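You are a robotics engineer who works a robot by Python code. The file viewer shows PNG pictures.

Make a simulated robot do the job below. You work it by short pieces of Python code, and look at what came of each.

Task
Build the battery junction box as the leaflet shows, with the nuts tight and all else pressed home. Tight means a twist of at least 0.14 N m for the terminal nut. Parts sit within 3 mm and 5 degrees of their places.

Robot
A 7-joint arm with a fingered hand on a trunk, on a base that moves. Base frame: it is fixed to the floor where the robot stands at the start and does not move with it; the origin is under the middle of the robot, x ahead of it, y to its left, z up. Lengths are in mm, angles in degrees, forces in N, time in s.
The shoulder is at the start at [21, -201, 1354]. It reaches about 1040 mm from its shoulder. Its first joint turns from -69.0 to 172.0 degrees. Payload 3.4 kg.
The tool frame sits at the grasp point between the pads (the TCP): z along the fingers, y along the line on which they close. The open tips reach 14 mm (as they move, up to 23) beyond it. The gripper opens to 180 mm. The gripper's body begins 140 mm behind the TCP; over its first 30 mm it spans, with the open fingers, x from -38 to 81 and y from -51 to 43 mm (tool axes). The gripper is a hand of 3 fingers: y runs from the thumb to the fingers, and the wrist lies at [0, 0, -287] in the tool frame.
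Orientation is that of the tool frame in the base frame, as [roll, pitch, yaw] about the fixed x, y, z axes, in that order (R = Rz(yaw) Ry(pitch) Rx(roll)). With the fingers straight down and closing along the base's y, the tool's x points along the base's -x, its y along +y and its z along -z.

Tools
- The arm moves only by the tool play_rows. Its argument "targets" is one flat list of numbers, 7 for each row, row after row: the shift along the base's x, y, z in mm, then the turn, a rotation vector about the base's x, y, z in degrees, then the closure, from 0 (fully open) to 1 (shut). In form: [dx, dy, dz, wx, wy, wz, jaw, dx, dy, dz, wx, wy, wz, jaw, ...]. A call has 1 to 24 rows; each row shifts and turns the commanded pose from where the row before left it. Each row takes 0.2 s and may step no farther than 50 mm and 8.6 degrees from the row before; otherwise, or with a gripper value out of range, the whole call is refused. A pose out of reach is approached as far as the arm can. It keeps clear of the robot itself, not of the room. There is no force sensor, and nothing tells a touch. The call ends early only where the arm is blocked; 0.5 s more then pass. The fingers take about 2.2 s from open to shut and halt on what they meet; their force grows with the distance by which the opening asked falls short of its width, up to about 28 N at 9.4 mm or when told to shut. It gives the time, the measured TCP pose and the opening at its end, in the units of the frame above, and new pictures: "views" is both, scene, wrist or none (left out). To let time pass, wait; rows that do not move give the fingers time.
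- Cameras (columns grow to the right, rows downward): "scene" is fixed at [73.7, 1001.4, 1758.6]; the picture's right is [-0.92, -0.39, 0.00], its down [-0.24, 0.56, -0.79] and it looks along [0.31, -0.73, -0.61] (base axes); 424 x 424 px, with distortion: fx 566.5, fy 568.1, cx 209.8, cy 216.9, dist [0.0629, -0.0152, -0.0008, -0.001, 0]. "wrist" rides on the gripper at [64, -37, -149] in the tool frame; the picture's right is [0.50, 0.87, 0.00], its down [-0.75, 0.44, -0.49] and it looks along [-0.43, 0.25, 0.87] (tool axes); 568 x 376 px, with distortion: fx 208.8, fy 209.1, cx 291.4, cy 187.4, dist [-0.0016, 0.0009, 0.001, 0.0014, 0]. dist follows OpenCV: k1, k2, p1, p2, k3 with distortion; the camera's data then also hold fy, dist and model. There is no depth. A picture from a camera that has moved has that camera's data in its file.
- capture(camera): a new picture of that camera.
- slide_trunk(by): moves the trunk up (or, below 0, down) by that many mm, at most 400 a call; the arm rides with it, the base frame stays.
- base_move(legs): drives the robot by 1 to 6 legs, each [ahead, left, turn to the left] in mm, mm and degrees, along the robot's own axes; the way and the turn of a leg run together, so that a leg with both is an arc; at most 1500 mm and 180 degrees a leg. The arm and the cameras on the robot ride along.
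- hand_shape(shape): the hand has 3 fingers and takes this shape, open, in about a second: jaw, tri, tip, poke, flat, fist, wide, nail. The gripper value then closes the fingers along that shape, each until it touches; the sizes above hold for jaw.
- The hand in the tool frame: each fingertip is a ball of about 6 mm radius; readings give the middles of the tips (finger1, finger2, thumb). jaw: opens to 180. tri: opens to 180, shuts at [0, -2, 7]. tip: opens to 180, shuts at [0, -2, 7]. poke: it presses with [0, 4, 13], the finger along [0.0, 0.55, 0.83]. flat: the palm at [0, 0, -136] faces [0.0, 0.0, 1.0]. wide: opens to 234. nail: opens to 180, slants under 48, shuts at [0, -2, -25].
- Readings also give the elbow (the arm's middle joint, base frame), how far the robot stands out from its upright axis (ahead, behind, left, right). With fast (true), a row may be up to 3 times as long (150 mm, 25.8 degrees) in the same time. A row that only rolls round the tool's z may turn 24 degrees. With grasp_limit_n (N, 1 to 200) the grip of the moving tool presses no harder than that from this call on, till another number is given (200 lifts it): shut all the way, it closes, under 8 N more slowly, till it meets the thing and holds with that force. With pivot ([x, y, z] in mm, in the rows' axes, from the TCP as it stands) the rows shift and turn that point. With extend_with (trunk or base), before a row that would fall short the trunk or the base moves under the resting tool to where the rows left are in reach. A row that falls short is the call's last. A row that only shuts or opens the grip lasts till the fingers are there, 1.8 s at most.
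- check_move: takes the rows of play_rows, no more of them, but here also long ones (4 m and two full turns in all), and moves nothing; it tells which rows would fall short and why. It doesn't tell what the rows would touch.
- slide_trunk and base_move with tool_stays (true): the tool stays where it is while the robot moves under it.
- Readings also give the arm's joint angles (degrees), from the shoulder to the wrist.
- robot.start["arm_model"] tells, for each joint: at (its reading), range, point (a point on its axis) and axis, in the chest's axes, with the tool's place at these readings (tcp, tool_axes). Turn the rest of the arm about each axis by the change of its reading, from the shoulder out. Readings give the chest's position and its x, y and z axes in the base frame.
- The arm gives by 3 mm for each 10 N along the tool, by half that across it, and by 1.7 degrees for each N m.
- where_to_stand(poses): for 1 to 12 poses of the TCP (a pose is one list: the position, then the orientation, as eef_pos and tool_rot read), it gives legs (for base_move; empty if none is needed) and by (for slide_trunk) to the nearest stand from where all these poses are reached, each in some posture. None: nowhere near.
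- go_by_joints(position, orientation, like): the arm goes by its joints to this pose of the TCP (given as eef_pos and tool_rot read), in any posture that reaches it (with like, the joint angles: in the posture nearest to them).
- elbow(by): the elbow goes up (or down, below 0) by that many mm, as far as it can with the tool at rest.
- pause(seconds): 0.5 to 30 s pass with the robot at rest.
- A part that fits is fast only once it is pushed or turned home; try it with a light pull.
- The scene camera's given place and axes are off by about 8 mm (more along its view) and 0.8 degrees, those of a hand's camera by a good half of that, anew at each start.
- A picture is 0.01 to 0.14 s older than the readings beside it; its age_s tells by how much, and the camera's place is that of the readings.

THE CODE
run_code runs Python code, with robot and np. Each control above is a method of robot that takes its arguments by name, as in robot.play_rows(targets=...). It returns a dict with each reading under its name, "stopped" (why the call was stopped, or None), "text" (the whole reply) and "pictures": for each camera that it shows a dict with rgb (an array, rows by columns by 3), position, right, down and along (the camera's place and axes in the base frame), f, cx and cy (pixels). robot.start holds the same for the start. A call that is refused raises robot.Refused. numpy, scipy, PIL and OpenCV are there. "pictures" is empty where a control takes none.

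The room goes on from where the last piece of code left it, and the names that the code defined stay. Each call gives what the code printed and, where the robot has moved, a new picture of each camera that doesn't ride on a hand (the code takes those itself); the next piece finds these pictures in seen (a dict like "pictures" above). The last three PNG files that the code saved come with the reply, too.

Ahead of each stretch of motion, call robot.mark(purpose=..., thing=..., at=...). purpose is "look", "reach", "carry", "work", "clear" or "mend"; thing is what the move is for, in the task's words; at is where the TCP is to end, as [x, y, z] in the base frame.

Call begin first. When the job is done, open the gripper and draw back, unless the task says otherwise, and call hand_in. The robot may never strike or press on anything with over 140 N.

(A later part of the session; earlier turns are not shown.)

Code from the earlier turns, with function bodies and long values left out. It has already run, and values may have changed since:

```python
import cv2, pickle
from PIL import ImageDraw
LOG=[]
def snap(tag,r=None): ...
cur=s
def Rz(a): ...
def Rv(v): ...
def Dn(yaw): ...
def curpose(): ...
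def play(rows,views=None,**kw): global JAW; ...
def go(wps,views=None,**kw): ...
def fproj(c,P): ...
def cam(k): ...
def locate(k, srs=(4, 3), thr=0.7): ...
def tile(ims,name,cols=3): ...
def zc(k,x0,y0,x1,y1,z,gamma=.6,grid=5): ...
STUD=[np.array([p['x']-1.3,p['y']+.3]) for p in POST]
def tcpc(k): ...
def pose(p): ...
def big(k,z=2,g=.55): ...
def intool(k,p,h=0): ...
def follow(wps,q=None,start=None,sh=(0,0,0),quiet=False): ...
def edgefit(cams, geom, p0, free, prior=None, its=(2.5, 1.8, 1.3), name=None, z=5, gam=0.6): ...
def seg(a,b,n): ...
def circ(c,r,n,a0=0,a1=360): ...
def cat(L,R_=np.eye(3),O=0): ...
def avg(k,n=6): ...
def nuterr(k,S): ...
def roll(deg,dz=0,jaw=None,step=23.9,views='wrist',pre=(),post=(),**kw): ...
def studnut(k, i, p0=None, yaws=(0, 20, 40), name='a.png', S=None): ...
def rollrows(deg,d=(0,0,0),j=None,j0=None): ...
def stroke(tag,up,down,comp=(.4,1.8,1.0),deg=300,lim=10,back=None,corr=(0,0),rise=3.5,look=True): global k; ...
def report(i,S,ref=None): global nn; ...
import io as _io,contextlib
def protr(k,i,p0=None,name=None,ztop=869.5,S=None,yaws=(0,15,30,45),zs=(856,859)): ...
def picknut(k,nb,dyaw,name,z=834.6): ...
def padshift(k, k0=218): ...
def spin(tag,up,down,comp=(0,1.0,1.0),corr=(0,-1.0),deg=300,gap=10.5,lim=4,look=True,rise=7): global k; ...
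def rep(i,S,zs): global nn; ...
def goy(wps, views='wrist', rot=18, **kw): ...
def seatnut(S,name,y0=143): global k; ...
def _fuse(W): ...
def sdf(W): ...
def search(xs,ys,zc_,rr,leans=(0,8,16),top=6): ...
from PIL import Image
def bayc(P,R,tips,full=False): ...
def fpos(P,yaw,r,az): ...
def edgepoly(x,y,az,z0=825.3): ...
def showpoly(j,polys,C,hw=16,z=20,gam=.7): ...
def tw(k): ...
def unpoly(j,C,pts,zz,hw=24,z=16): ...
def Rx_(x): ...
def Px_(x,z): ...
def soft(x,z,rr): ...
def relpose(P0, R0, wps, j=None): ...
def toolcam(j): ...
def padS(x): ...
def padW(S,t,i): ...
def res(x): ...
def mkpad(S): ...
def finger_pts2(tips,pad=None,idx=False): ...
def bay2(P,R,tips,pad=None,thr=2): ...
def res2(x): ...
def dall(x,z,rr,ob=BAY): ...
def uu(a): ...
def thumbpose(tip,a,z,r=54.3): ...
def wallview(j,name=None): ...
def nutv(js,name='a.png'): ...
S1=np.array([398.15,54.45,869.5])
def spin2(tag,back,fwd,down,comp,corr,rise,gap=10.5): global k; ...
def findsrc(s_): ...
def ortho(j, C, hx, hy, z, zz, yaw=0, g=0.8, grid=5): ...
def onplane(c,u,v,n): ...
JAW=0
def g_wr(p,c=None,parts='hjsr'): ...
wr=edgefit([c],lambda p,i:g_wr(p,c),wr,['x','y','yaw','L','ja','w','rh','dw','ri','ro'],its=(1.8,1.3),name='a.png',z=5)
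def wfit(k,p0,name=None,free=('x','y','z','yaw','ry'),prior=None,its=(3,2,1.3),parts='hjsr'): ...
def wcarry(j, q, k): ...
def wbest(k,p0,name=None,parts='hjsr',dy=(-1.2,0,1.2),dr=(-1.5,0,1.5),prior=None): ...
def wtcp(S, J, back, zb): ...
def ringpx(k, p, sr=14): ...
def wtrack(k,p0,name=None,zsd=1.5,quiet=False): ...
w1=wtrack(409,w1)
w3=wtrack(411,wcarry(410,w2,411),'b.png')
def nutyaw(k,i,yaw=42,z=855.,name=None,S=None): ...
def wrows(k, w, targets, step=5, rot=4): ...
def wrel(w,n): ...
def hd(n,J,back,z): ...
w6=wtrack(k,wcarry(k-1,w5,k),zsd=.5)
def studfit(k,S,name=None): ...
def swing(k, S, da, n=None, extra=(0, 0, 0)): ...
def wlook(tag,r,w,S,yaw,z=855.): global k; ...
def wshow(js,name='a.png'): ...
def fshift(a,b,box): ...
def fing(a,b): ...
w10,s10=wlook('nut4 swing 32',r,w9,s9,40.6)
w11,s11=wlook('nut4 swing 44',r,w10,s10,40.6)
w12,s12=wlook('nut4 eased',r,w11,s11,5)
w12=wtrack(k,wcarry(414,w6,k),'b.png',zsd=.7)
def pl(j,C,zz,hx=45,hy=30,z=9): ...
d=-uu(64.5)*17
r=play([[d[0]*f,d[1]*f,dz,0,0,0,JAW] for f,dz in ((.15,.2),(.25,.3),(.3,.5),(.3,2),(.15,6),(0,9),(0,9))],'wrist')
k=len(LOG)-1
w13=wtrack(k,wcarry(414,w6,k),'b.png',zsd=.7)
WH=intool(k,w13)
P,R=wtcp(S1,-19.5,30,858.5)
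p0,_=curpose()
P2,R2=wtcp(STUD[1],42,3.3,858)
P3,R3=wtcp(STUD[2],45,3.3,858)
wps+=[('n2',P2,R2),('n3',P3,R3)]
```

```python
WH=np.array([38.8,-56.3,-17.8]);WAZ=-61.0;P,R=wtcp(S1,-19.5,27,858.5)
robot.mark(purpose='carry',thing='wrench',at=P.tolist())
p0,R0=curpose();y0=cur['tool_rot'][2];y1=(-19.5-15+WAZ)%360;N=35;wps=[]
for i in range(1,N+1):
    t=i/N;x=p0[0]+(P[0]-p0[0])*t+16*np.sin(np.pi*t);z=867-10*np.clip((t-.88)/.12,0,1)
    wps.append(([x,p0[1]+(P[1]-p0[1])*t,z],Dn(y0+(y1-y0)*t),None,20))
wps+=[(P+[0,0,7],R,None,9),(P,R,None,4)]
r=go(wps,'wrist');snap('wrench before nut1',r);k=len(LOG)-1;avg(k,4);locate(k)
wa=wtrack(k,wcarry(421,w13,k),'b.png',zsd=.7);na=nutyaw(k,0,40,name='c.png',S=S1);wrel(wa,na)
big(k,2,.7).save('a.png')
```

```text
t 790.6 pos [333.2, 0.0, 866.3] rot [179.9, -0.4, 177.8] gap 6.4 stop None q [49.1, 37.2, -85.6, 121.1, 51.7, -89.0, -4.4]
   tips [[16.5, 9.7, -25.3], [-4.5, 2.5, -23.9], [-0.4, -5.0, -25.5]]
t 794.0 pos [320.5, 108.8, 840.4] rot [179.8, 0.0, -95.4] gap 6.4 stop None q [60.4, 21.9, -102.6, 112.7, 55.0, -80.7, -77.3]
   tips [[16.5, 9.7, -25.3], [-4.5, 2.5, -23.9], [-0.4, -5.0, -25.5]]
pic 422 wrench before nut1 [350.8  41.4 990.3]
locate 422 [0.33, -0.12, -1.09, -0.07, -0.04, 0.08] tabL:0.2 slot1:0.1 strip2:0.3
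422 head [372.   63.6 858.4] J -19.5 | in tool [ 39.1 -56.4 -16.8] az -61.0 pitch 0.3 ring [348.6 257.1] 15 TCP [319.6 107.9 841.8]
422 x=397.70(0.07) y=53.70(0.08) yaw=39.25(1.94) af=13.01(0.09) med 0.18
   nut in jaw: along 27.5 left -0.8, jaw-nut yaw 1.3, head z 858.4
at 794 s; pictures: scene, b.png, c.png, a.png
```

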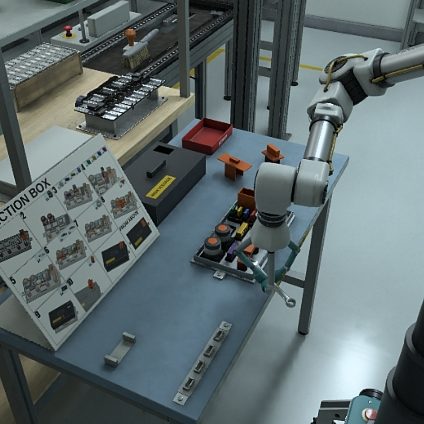

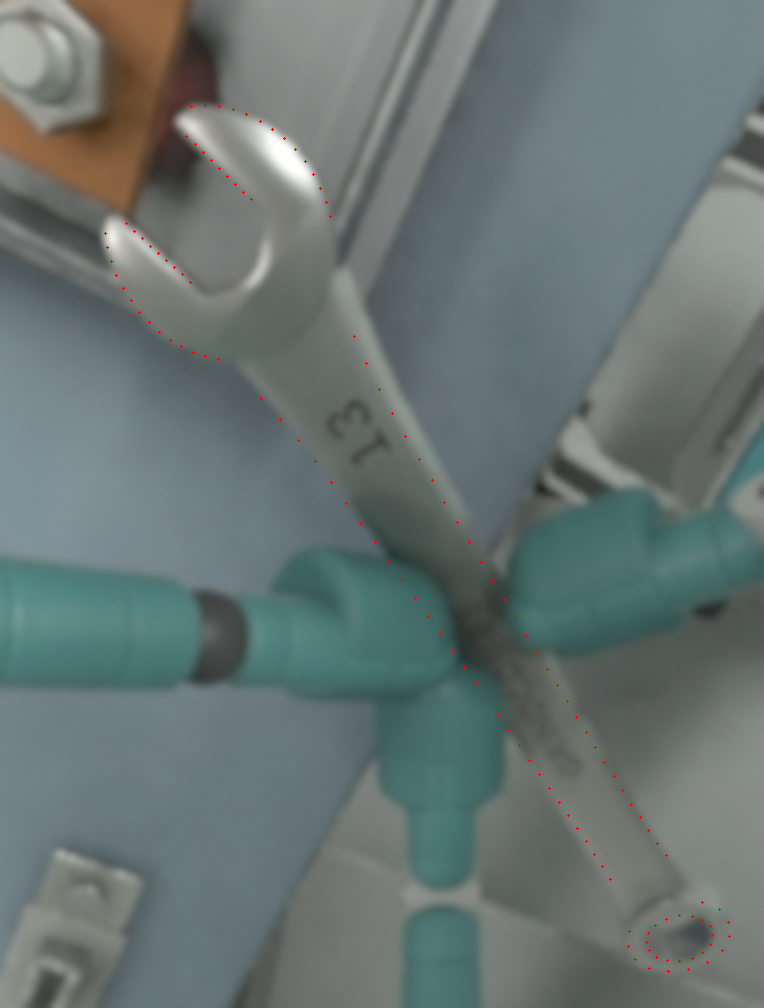

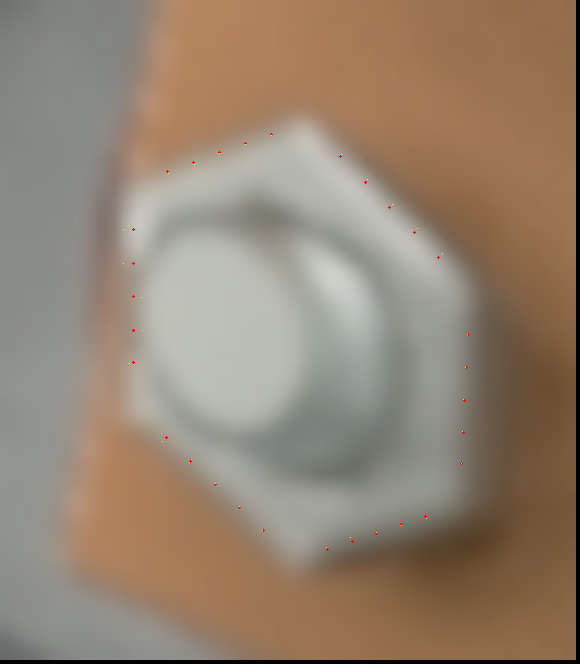

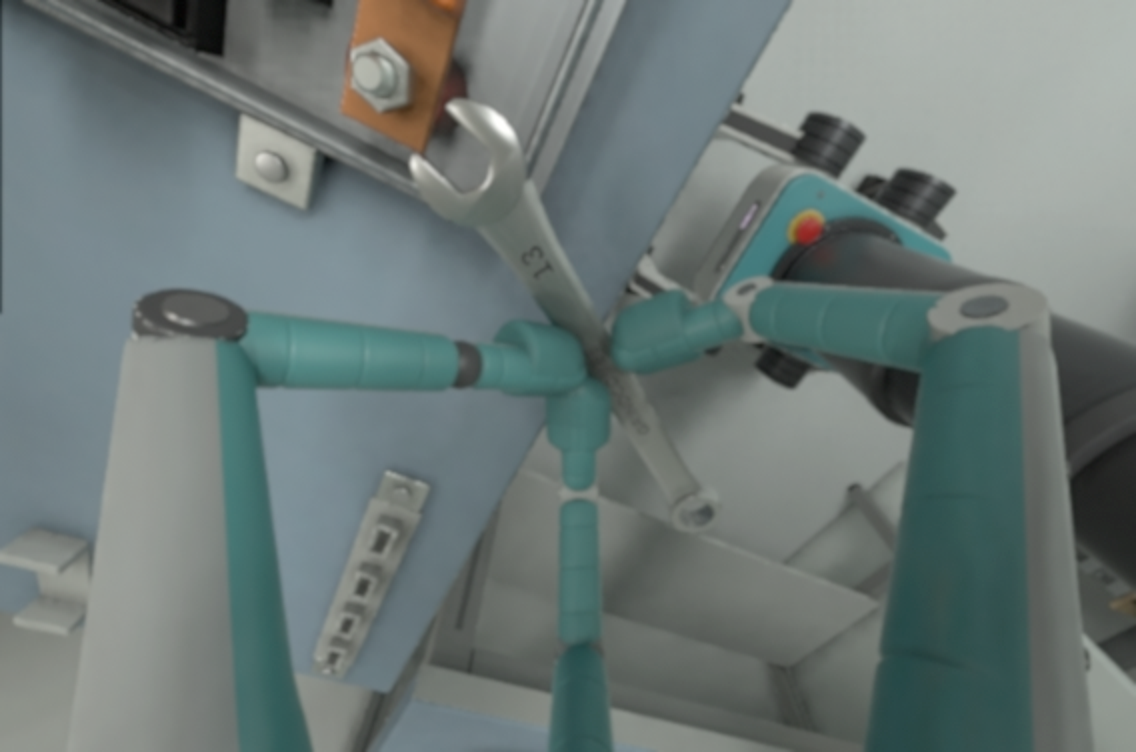

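```python
robot.mark(purpose='work',thing='terminal nut',at=(tcpc(k)[0]+[22,-8,-1]).tolist())
r=play(wrows(k,wa,[(hd(na,-20.3,17.5,857.6),-20.3,3.5)]),'wrist');snap('jaw at nut1',r);k=len(LOG)-1;avg(k,4);locate(k)
wb=wtrack(k,wcarry(k-1,wa,k),zsd=.5);nb=nutyaw(k,0,39,S=S1);wrel(wb,nb)
zc(k,165,15,275,125,8,.7,0).save('a.png')
```

```text
t 795.0 pos [330.5, 106.8, 839.7] rot [179.9, -0.4, -95.9] gap 6.4 stop None q [60.6, 21.6, -102.4, 111.2, 55.5, -80.5, -78.0]
   tips [[16.5, 9.7, -25.3], [-4.5, 2.5, -23.9], [-0.4, -5.0, -25.5]]
pic 423 jaw at nut1 [358.8  40.5 988.6]
locate 423 [-0.4, -0.59, -1.56, 0.01, -0.08, 0.06] tabL:0.2 slot1:0.1 strip2:0.2
423 head [381.8  61.3 856. ] J -19.8 | in tool [ 38.9 -56.7 -16. ] az -61.2 pitch -0.1 ring [348.5 257.2] 15 TCP [329.4 105.8 839.7]
423 x=397.78(0.08) y=53.70(0.10) yaw=39.22(2.19) af=13.21(0.14) med 0.17
   nut in jaw: along 17.6 left -1.8, jaw-nut yaw 0.9, head z 856.0
at 795 s; pictures: scene, a.png
```

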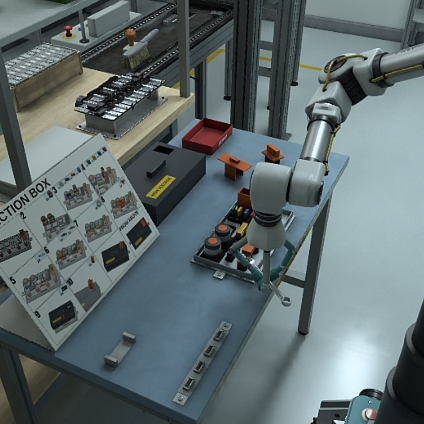

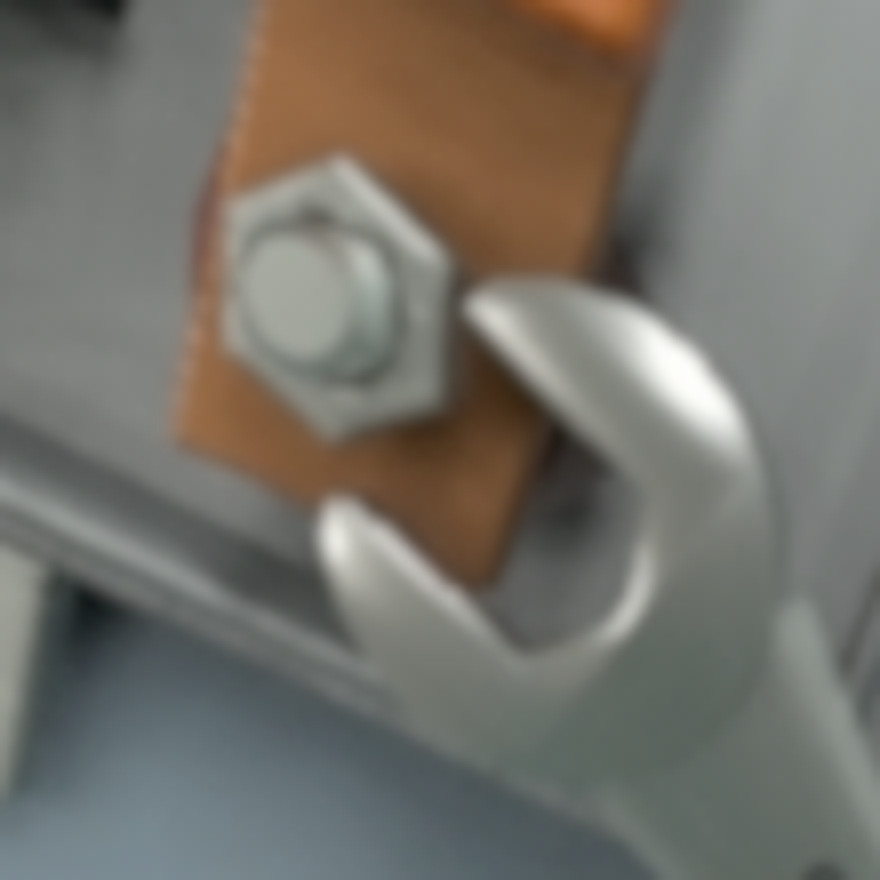

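```python
def wnom(k):
    P_,R_=tcpc(k);O=P_+R_@WH;ax=R_@uu(WAZ);return dict(wr,x=O[0],y=O[1],z=O[2],yaw=np.degrees(np.arctan2(ax[1],ax[0])),rx=0,ry=-.5)
wb=wtrack(k,wnom(k),zsd=.15);wrel(wb,nb)
r=play(wrows(k,wb,[(hd(nb,-20.3,17.6,wb['z']),-20.3,3),(hd(nb,-20.3,14,wb['z']),-20.3,2),(hd(nb,-20.3,4.3,wb['z']),-20.3,3.3)]),'wrist')
def wlook(tag,r,S,yaw):
    global k
    snap(tag,r);k=len(LOG)-1;avg(k,4);locate(k);s=studfit(k,(S['x'],S['y']));w2=wtrack(k,wnom(k),zsd=.2);wrel(w2,dict(s,yaw=yaw));return w2,s
wc,sc=wlook('jaw on nut1',r,nb,39.2);wshow((k-1,k));fing(422,k)
```

```text
Traceback (most recent call last):
  File "code508", line 3, in <module>
    wb=wtrack(k,wnom(k),zsd=.15);wrel(wb,nb)
                ~~~~^^^
  File "code508", line 2, in wnom
    P_,R_=tcpc(k);O=P_+R_@WH;ax=R_@uu(WAZ);return dict(wr,x=O[0],y=O[1],z=O[2],yaw=np.degrees(np.arctan2(ax[1],ax[0])),rx=0,ry=-.5)
                                ~~^~~~~~~~
ValueError: matmul: Input operand 1 has a mismatch in its core dimension 0, with gufunc signature (n?,k),(k,m?)->(n?,m?) (size 2 is different from 3)
at 795 s; pictures: none, as the robot has not moved
```

```python
def wnom(k):
    P_,R_=tcpc(k);O=P_+R_@WH;ax=R_@np.r_[uu(WAZ),0];return dict(wr,x=O[0],y=O[1],z=O[2],yaw=np.degrees(np.arctan2(ax[1],ax[0])),rx=0,ry=-.5)
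wb=wtrack(k,wnom(k),zsd=.15);wrel(wb,nb)
r=play(wrows(k,wb,[(hd(nb,-20.3,17.6,wb['z']),-20.3,3),(hd(nb,-20.3,14,wb['z']),-20.3,2),(hd(nb,-20.3,4.3,wb['z']),-20.3,3.3)]),'wrist')
def wlook(tag,r,S,yaw):
    global k
    snap(tag,r);k=len(LOG)-1;avg(k,4);locate(k);s=studfit(k,(S['x'],S['y']));w2=wtrack(k,wnom(k),zsd=.2);wrel(w2,dict(s,yaw=yaw));return w2,s
wc,sc=wlook('jaw on nut1',r,nb,39.2);wshow((k-1,k));fing(422,k)
```

```text
423 head [381.4  61.3 857.2] J -20.0 | in tool [ 39.  -56.3 -17.3] az -61.0 pitch 0.5 ring [348.5 257.1] 15 TCP [329.4 105.8 839.7]
   nut in jaw: along 18.0 left -1.6, jaw-nut yaw 0.8, head z 857.2
t 796.6 pos [340.4, 103.2, 837.1] rot [179.8, -0.5, -96.4] gap 6.4 stop None q [60.9, 22.0, -101.9, 110.0, 56.3, -80.0, -79.1]
   tips [[14.5, 13.3, -24.5], [-6.5, 2.9, -24.8], [-0.4, -5.0, -25.5]]
pic 424 jaw on nut1 [369.4  35.1 988.7]
locate 424 [0.36, -0.11, -0.15, -0.01, 0.01, 0.04] tabL:0.2 slot1:0.1 strip2:0.4
   stud x=397.47(0.11) y=53.81(0.09) med 0.12
424 head [391.2  56.2 856.7] J -20.6 | in tool [ 38.9 -56.9 -17.7] az -60.8 pitch -1.4 ring [349.2 261.8] 15 TCP [338.9 101.1 838.8]
   nut in jaw: along 6.7 left -0.1, jaw-nut yaw 0.2, head z 856.7
   finger1 [2.9 5.2] thumb [0.4 0.3] finger2 [0.  0.5]
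at 797 s; pictures: scene, a.png
```

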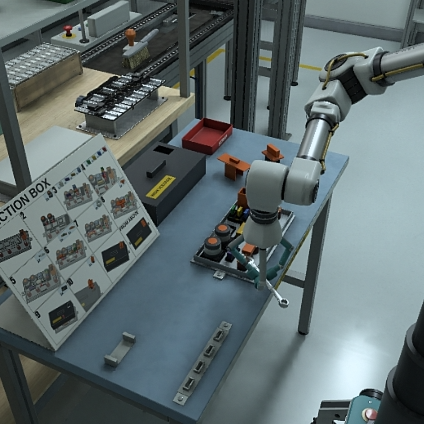

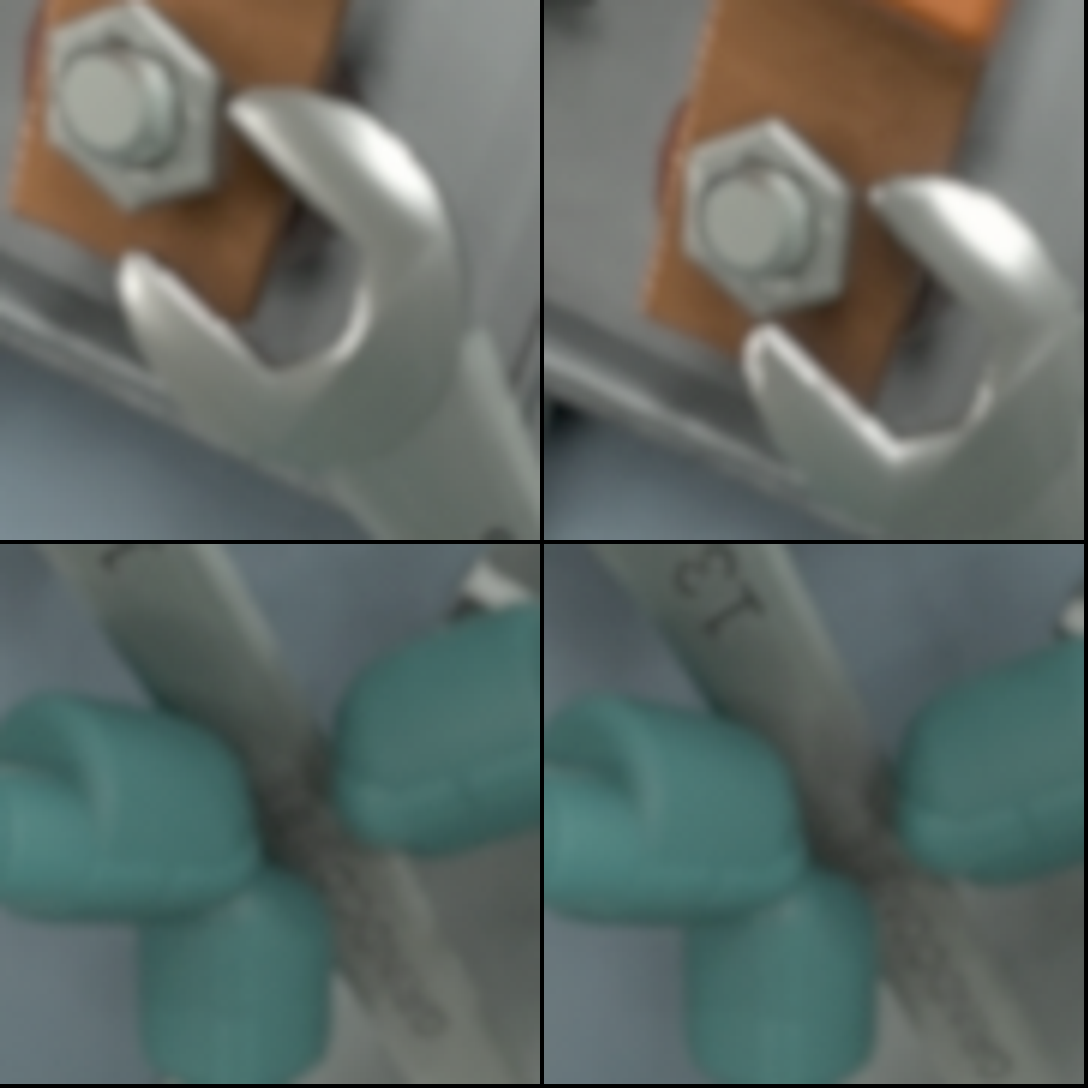

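```python
g=dict(wb,x=381.5,y=57.5,yaw=wb['yaw']+2)
wc=wtrack(k,g,'b.png',zsd=.5);nc=nutyaw(k,0,39,S=S1);wrel(wc,nc)
tile([zc(j,185,25,285,135,8,.7,0) for j in (k-1,k)],'a.png',2)
big(k,2,.7).save('c.png')
```

```text
424 head [377.6  61.1 857.2] J -22.6 | in tool [ 35.6 -42.9 -18.3] az -58.8 pitch 3.2 ring [350.9 261.1] 12 TCP [338.9 101.1 838.8]
424 x=397.92(0.06) y=53.88(0.07) yaw=38.22(1.72) af=13.29(0.10) med 0.11
   nut in jaw: along 21.5 left 1.2, jaw-nut yaw -0.8, head z 857.2
at 797 s; pictures: b.png, a.png, c.png
```

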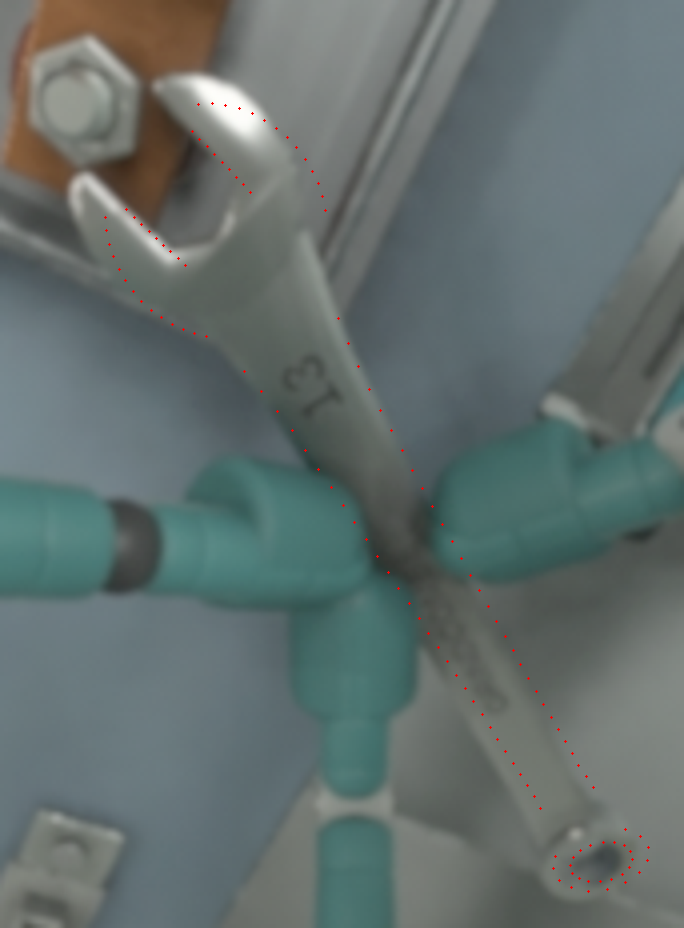

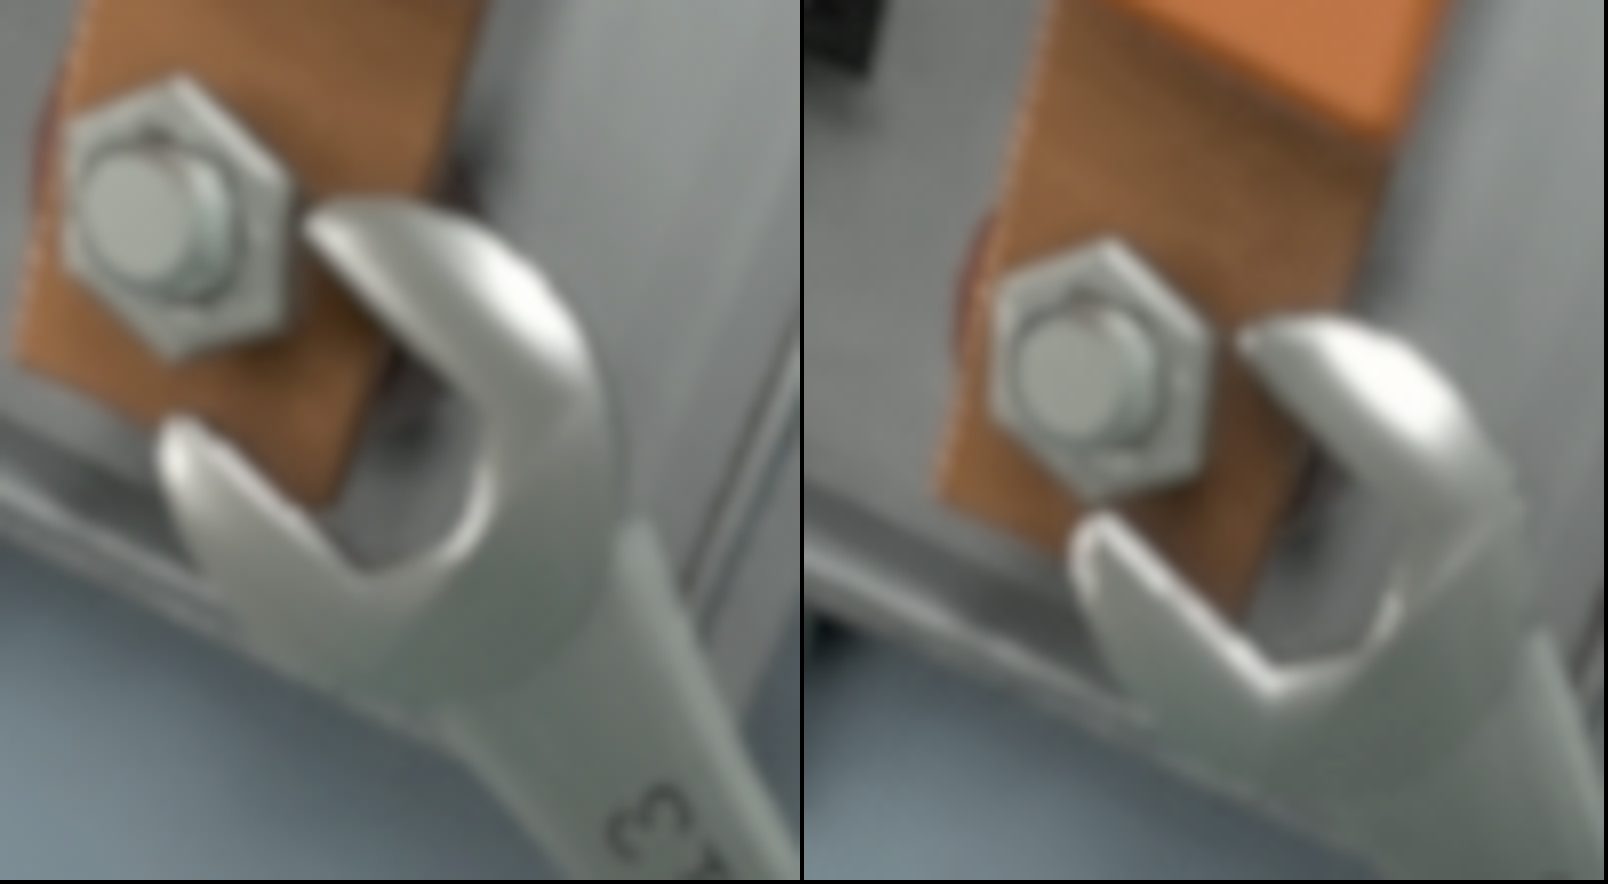

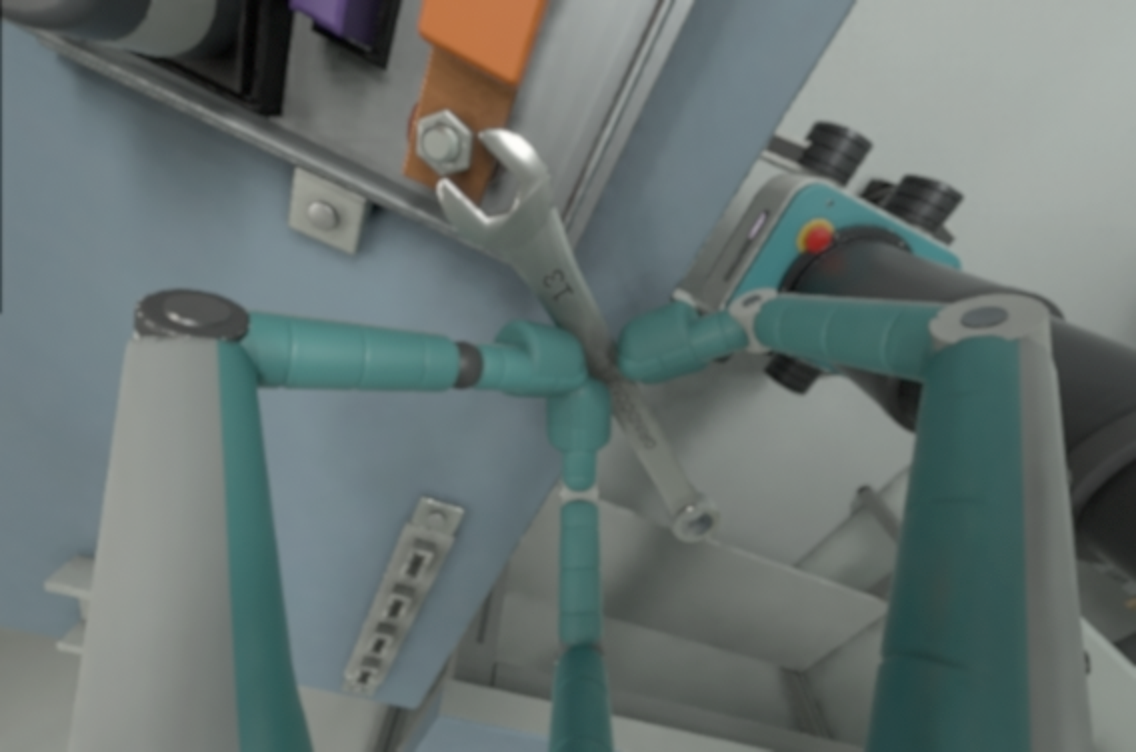

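```python
robot.mark(purpose='mend',thing='wrench',at=(tcpc(k)[0]+[-4,2,1]).tolist())
d=-uu(-21)*4.5+uu(69)*1.0
r=play([[d[0]/2,d[1]/2,.6,0,0,0,JAW]]*2,'wrist');snap('eased from nut1',r);k=len(LOG)-1;avg(k,4);locate(k)
def g_head(p,c=None):
    R_,O=pose(p);Rj=Rz(p['ja']);h=p['h'];w=p['w']/2;L=[g_wr(p,c,'hj')]
    T=[seg((-2.6,s_*5.9,h-.3),(-4.6,s_*2.2,h-.3),4) for s_ in (1,-1)];a=cat([(t[0]@Rj.T,t[1]@Rj.T) for t in T],R_,O)
    return np.r_[L[0][0],a[0]],np.r_[L[0][1],a[1]]
def wsearch(k,p0,rng=12,dz=(0,)):
    c=cam(k);im=cv2.GaussianBlur(c['rgb'].astype('f4'),(0,0),.9);gx=cv2.Sobel(im,-1,1,0)/8;gy=cv2.Sobel(im,-1,0,1)/8;best=(-1,)
    for dy in (-4,-2,0,2,4):
        p=dict(p0,yaw=p0['yaw']+dy);P,T=g_head(p,c);uv=fproj(c,P);t=fproj(c,P+T*.2)-uv;t/=np.linalg.norm(t,axis=1)[:,None];n=np.c_[-t[:,1],t[:,0]]
        for dx in np.arange(-rng,rng+.1,.6):
            for dy2 in np.arange(-rng,rng+.1,.6):
                u=np.clip(fproj(c,P+[dx,dy2,0]).round().astype(int),0,[567,375]);s=np.minimum(np.linalg.norm(gx[u[:,1],u[:,0]]*n[:,:1]+gy[u[:,1],u[:,0]]*n[:,1:],axis=1),8).sum()
                if s>best[0]: best=(s,dict(p,x=p['x']+dx,y=p['y']+dy2))
    return best[1]
g=wsearch(k,dict(wb,x=377,y=60),6);print({n:round(float(g[n]),1) for n in('x','y','z','yaw')})
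wd=wtrack(k,g,'b.png',zsd=2);nd=nutyaw(k,0,39,S=S1);wrel(wd,nd);fing(422,k)
tile([zc(j,185,25,285,135,8,.7,0) for j in (k-1,k)],'a.png',2);tile([zc(j,325,235,375,285,10,.7,5) for j in (k-2,k-1,k)],'c.png',3)
```

```text
t 797.3 pos [339.7, 101.2, 840.0] rot [180.0, -0.4, -96.4] gap 6.3 stop None q [61.0, 22.1, -101.9, 110.5, 56.1, -80.2, -78.8]
   tips [[15.8, 10.8, -24.8], [-6.4, 1.6, -25.1], [-0.4, -5.0, -25.5]]
pic 425 eased from nut1 [367.8  34.5 990.2]
locate 425 [0.07, -0.11, -0.39, -0.04, -0.02, 0.04] tabL:0.2 slot1:0.0 strip2:0.3
{'x': 381.8, 'y': 60.6, 'z': 857.2, 'yaw': -37.0}
425 head [382.2  59.9 856.7] J -21.8 | in tool [ 35.9 -48.2 -16. ] az -59.6 pitch 0.5 ring [350.  262.8] 15 TCP [338.3 100.8 840.5]
425 x=397.66(0.07) y=53.74(0.10) yaw=39.51(1.98) af=13.30(0.12) med 0.13
   nut in jaw: along 16.7 left 0.1, jaw-nut yaw -1.3, head z 856.7
   finger1 [0.9 1.6] thumb [-0.   0.1] finger2 [-0.5  0.2]
at 797 s; pictures: scene, b.png, a.png, c.png
```

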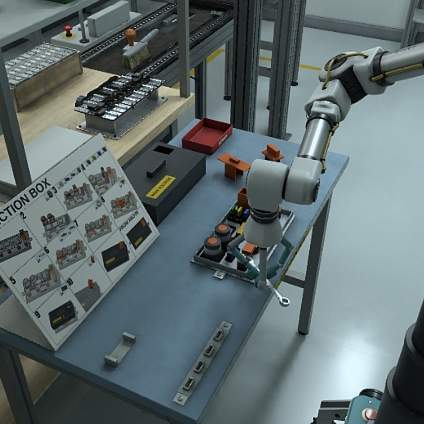

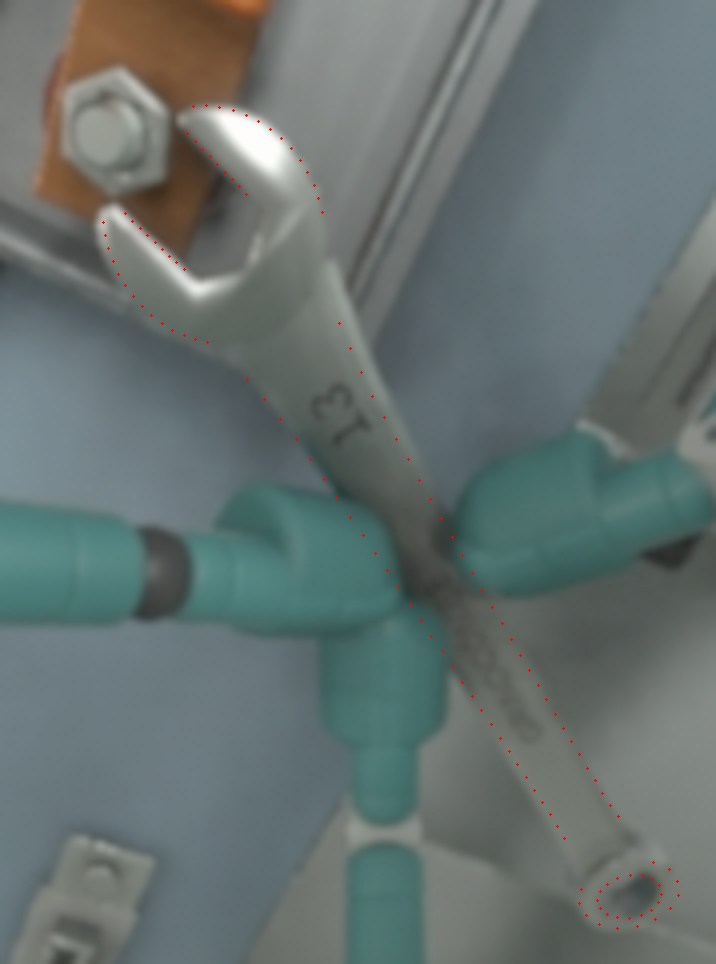

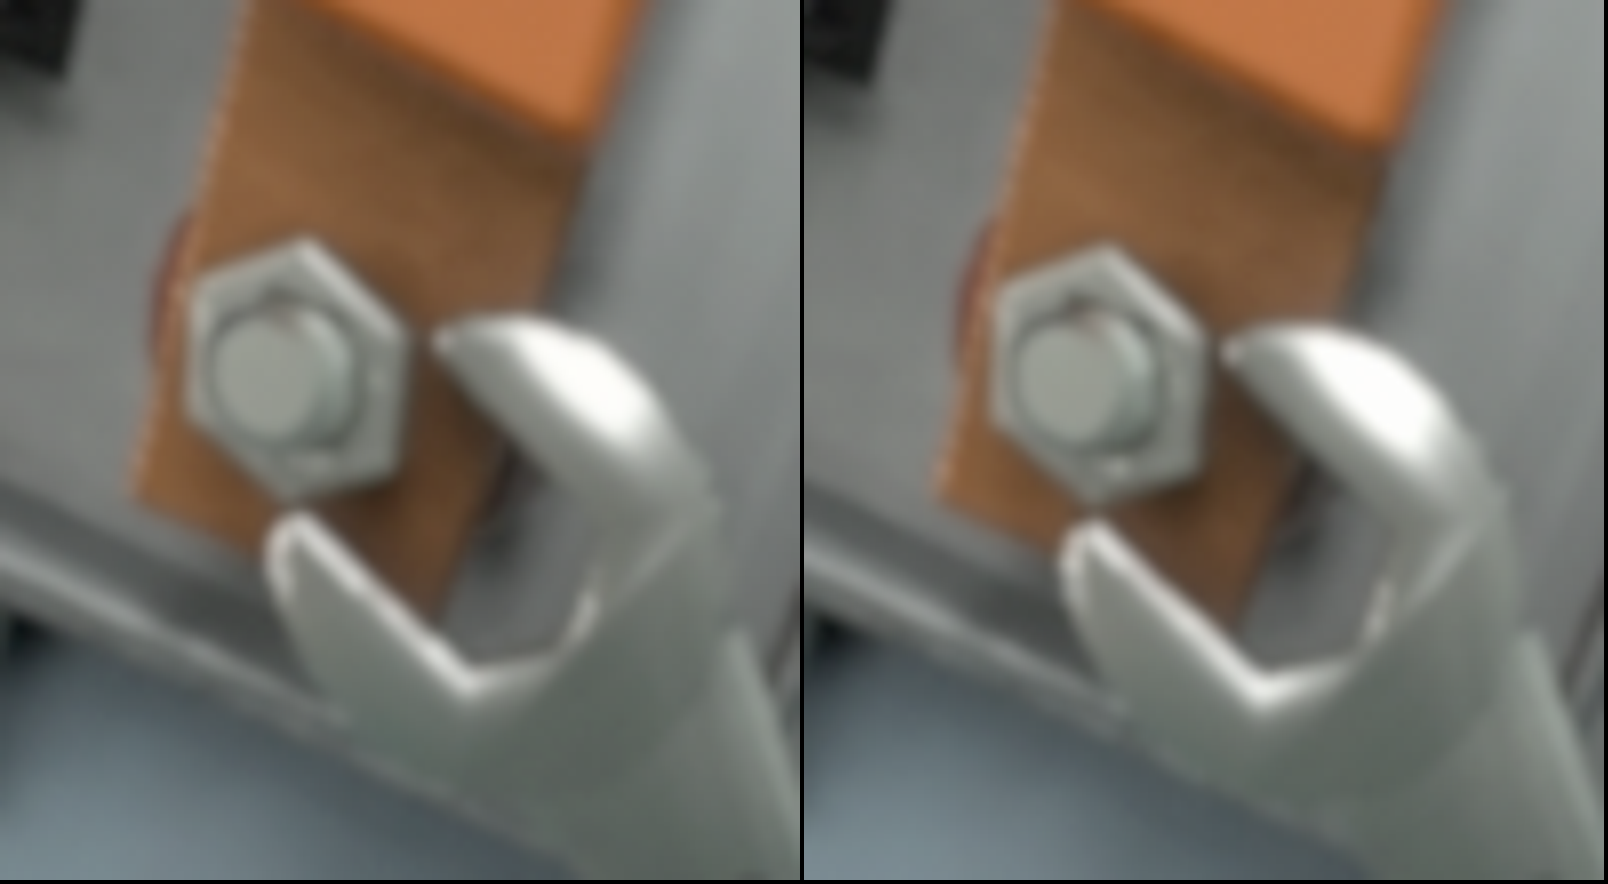

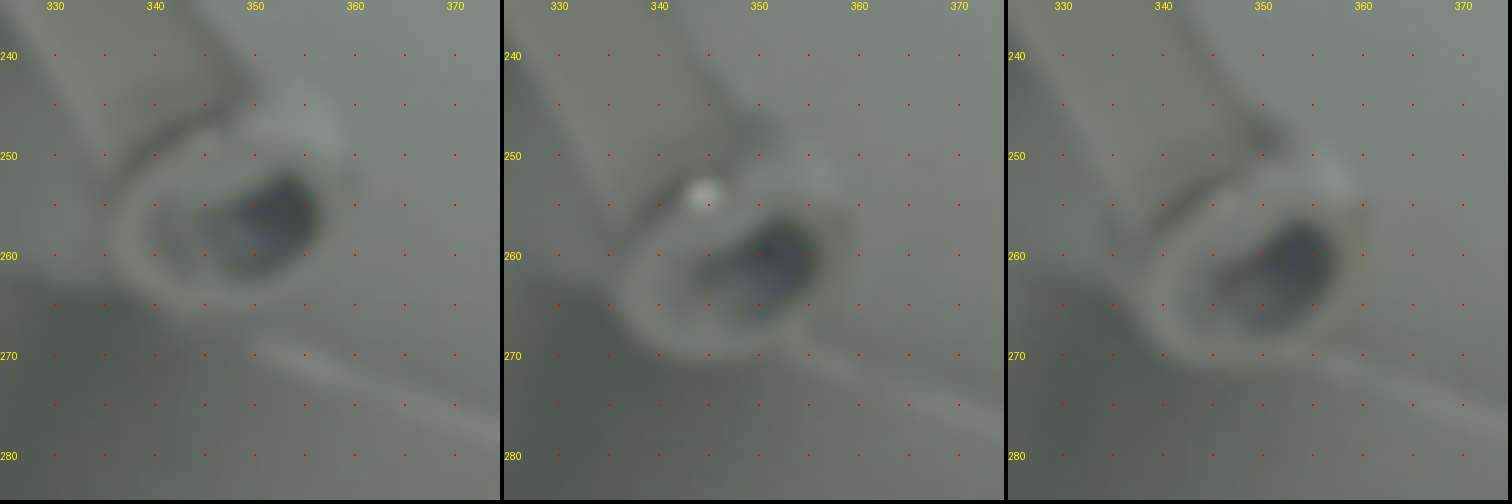

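```python
def ringim(j,p,rxs=(0,),z=12):
    c=cam(j);x0,y0=328,240;a=c['rgb'][y0:y0+40,x0:x0+40].astype('f4').mean(2);a=np.clip((a-np.percentile(a,1))/(np.percentile(a,99.5)-np.percentile(a,1)),0,1)
    I=Image.fromarray((255*a).astype('u1')).resize((40*z,40*z),Image.BICUBIC).convert('RGB');d=ImageDraw.Draw(I)
    for rx,col in zip(rxs,('red','lime','yellow')):
        q=dict(p,rx=rx);R_,O=pose(q);R0,_=pose(p);C=O+R0@[-p['L'],0,p['hr']];t=np.linspace(0,2*np.pi,36,endpoint=False)
        for r_ in (p['ri'],p['ro']):
            for u in fproj(c,C+np.c_[r_*np.cos(t),r_*np.sin(t),0*t]@R_.T): u=(u-[x0-.5,y0-.5])*z;d.ellipse([*(u-1),*(u+1)],fill=col)
    d.text((3,3),str(j),fill='white');return I
tile([ringim(411,w3),ringim(418,w10),ringim(421,w13),ringim(423,wb),ringim(425,wd),ringim(425,wd,(-15,15))],'a.png',3)
tile([ortho(j,(w['x'],w['y']),20,20,11,w['z']+6,yaw=w['yaw']+15-90,g=.7) for j,w in ((411,w3),(421,w13),(422,wa),(423,wb),(425,wd))],'b.png',3)
```

```text
at 797 s; pictures: a.png, b.png
```

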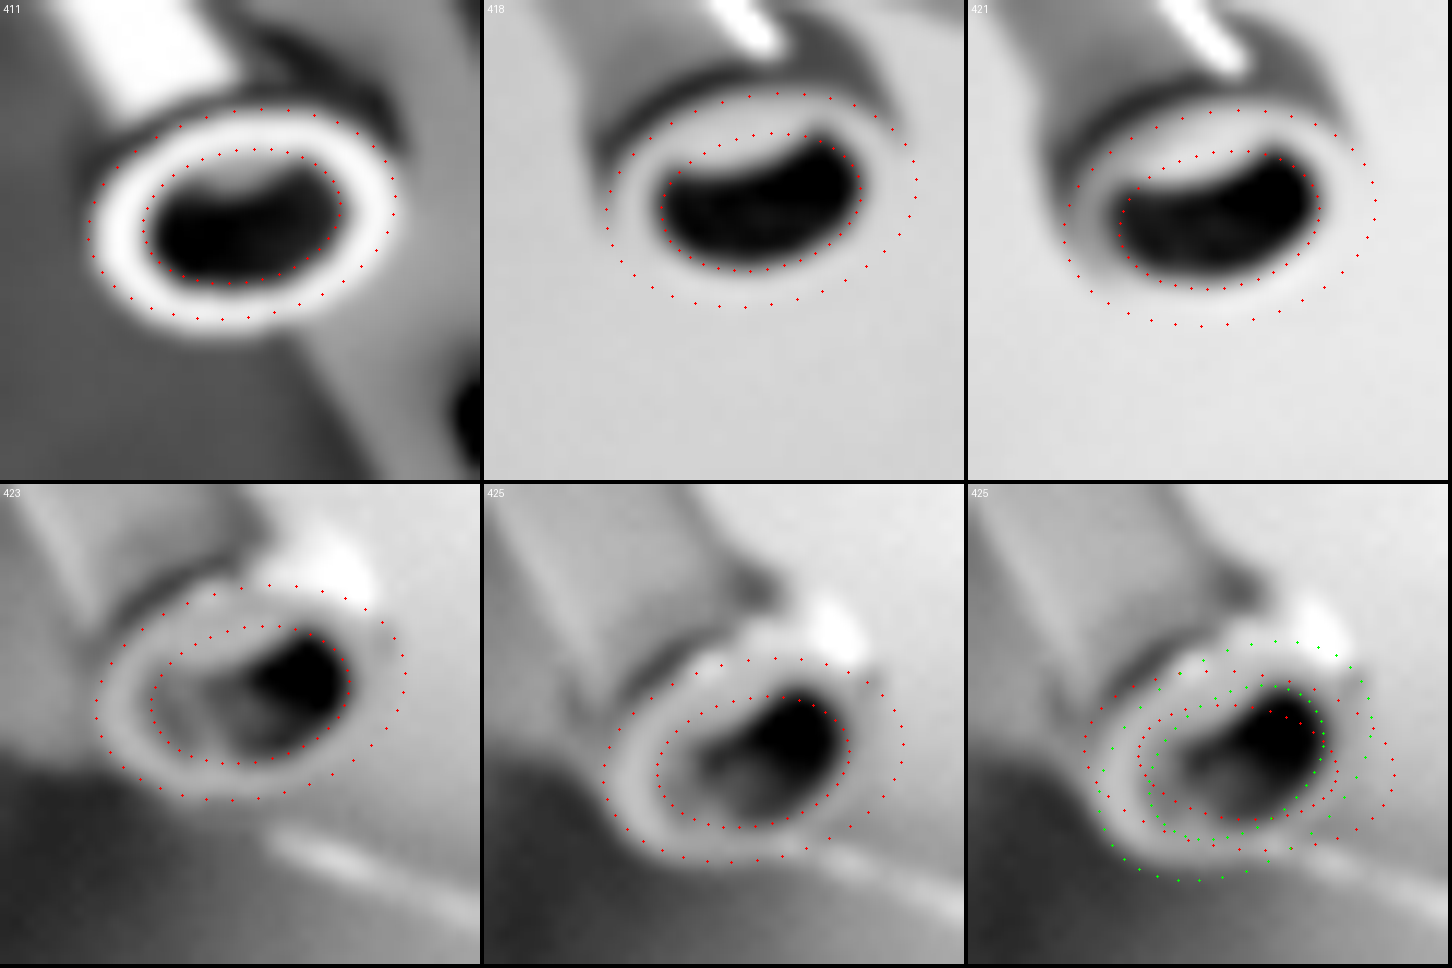

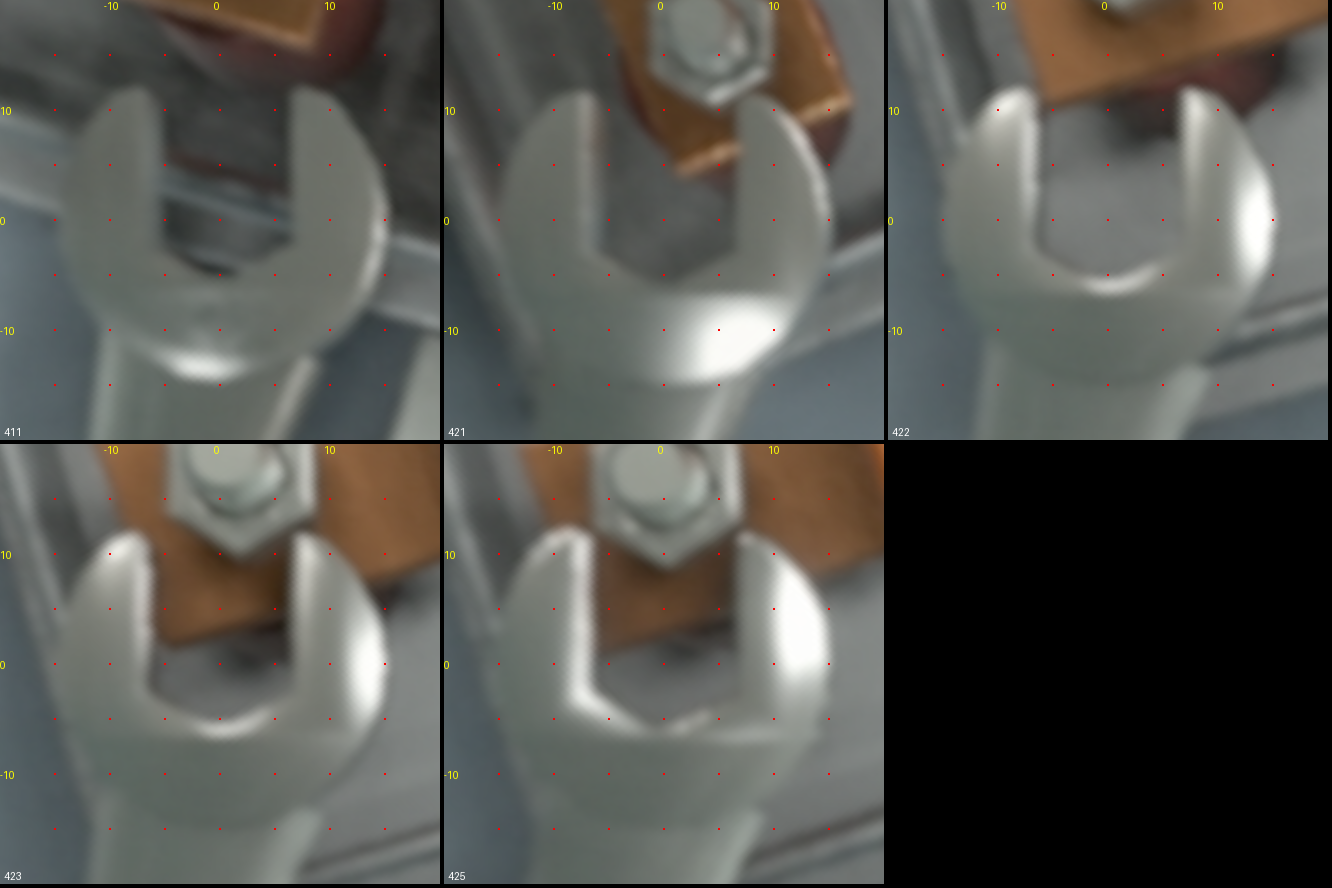

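```python
def ringroll(j,p,name=None):
    c=dict(cam(j));a=c['rgb'].astype('f4');R0,O=pose(p);C=O+R0@[-p['L'],0,p['hr']];u=fproj(c,C[None])[0].round().astype(int);sub=a[u[1]-14:u[1]+14,u[0]-16:u[0]+16]
    lo,hi=np.percentile(sub,1),np.percentile(sub,99);c['rgb']=np.clip((a-lo)/(hi-lo)*200+20,0,255).astype('u1')
    def g(q,i):
        R_=Rz(p['yaw'])@Rv([q['rx'],p['ry'],0]);return cat([circ((0,0,0),p['ri'],22,80,320),circ((0,0,0),p['ro'],10,70,170)],R_,C+[q['x'],q['y'],0])
    out=[]
    for r0 in (-4,4,12):
        with contextlib.redirect_stdout(_io.StringIO()): q=edgefit([c],g,dict(x=0,y=0,rx=r0),['x','y','rx'],its=(1.8,1.3,1.1),name=name,z=12)
        out.append([round(float(q[n]),1) for n in ('rx','x','y')])
    print(j,out)
for j,w in ((409,w1),(411,w3),(414,w6),(418,w10),(421,w13),(422,wa),(423,wb),(425,wd)): ringroll(j,w,'a.png' if j==425 else None)
tile([zc(j,262,140,335,215,7,.6,0) for j in (411,421,423,424,425)],'b.png',3)
```

```text
409 [[0.7, 0.1, 0.1], [0.6, 0.1, 0.1], [0.6, 0.1, 0.1]]
411 [[2.4, 0.1, -1.0], [2.5, 0.1, -1.0], [2.3, 0.0, -1.0]]
414 [[1.7, 0.0, 0.0], [1.7, 0.0, 0.0], [1.6, 0.0, 0.0]]
418 [[0.9, 0.4, 0.4], [1.0, 0.4, 0.4], [1.1, 0.4, 0.4]]
421 [[0.8, 0.8, 0.8], [0.5, 0.8, 0.8], [1.1, 0.8, 0.8]]
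422 [[1.4, 0.2, 0.0], [1.7, 0.2, 0.0], [1.7, 0.2, 0.0]]
423 [[0.4, 0.1, 0.1], [0.4, 0.1, 0.1], [0.6, 0.1, 0.1]]
425 [[7.2, 0.5, -0.2], [7.3, 0.5, -0.2], [7.4, 0.5, -0.3]]
at 797 s; pictures: a.png, b.png
```

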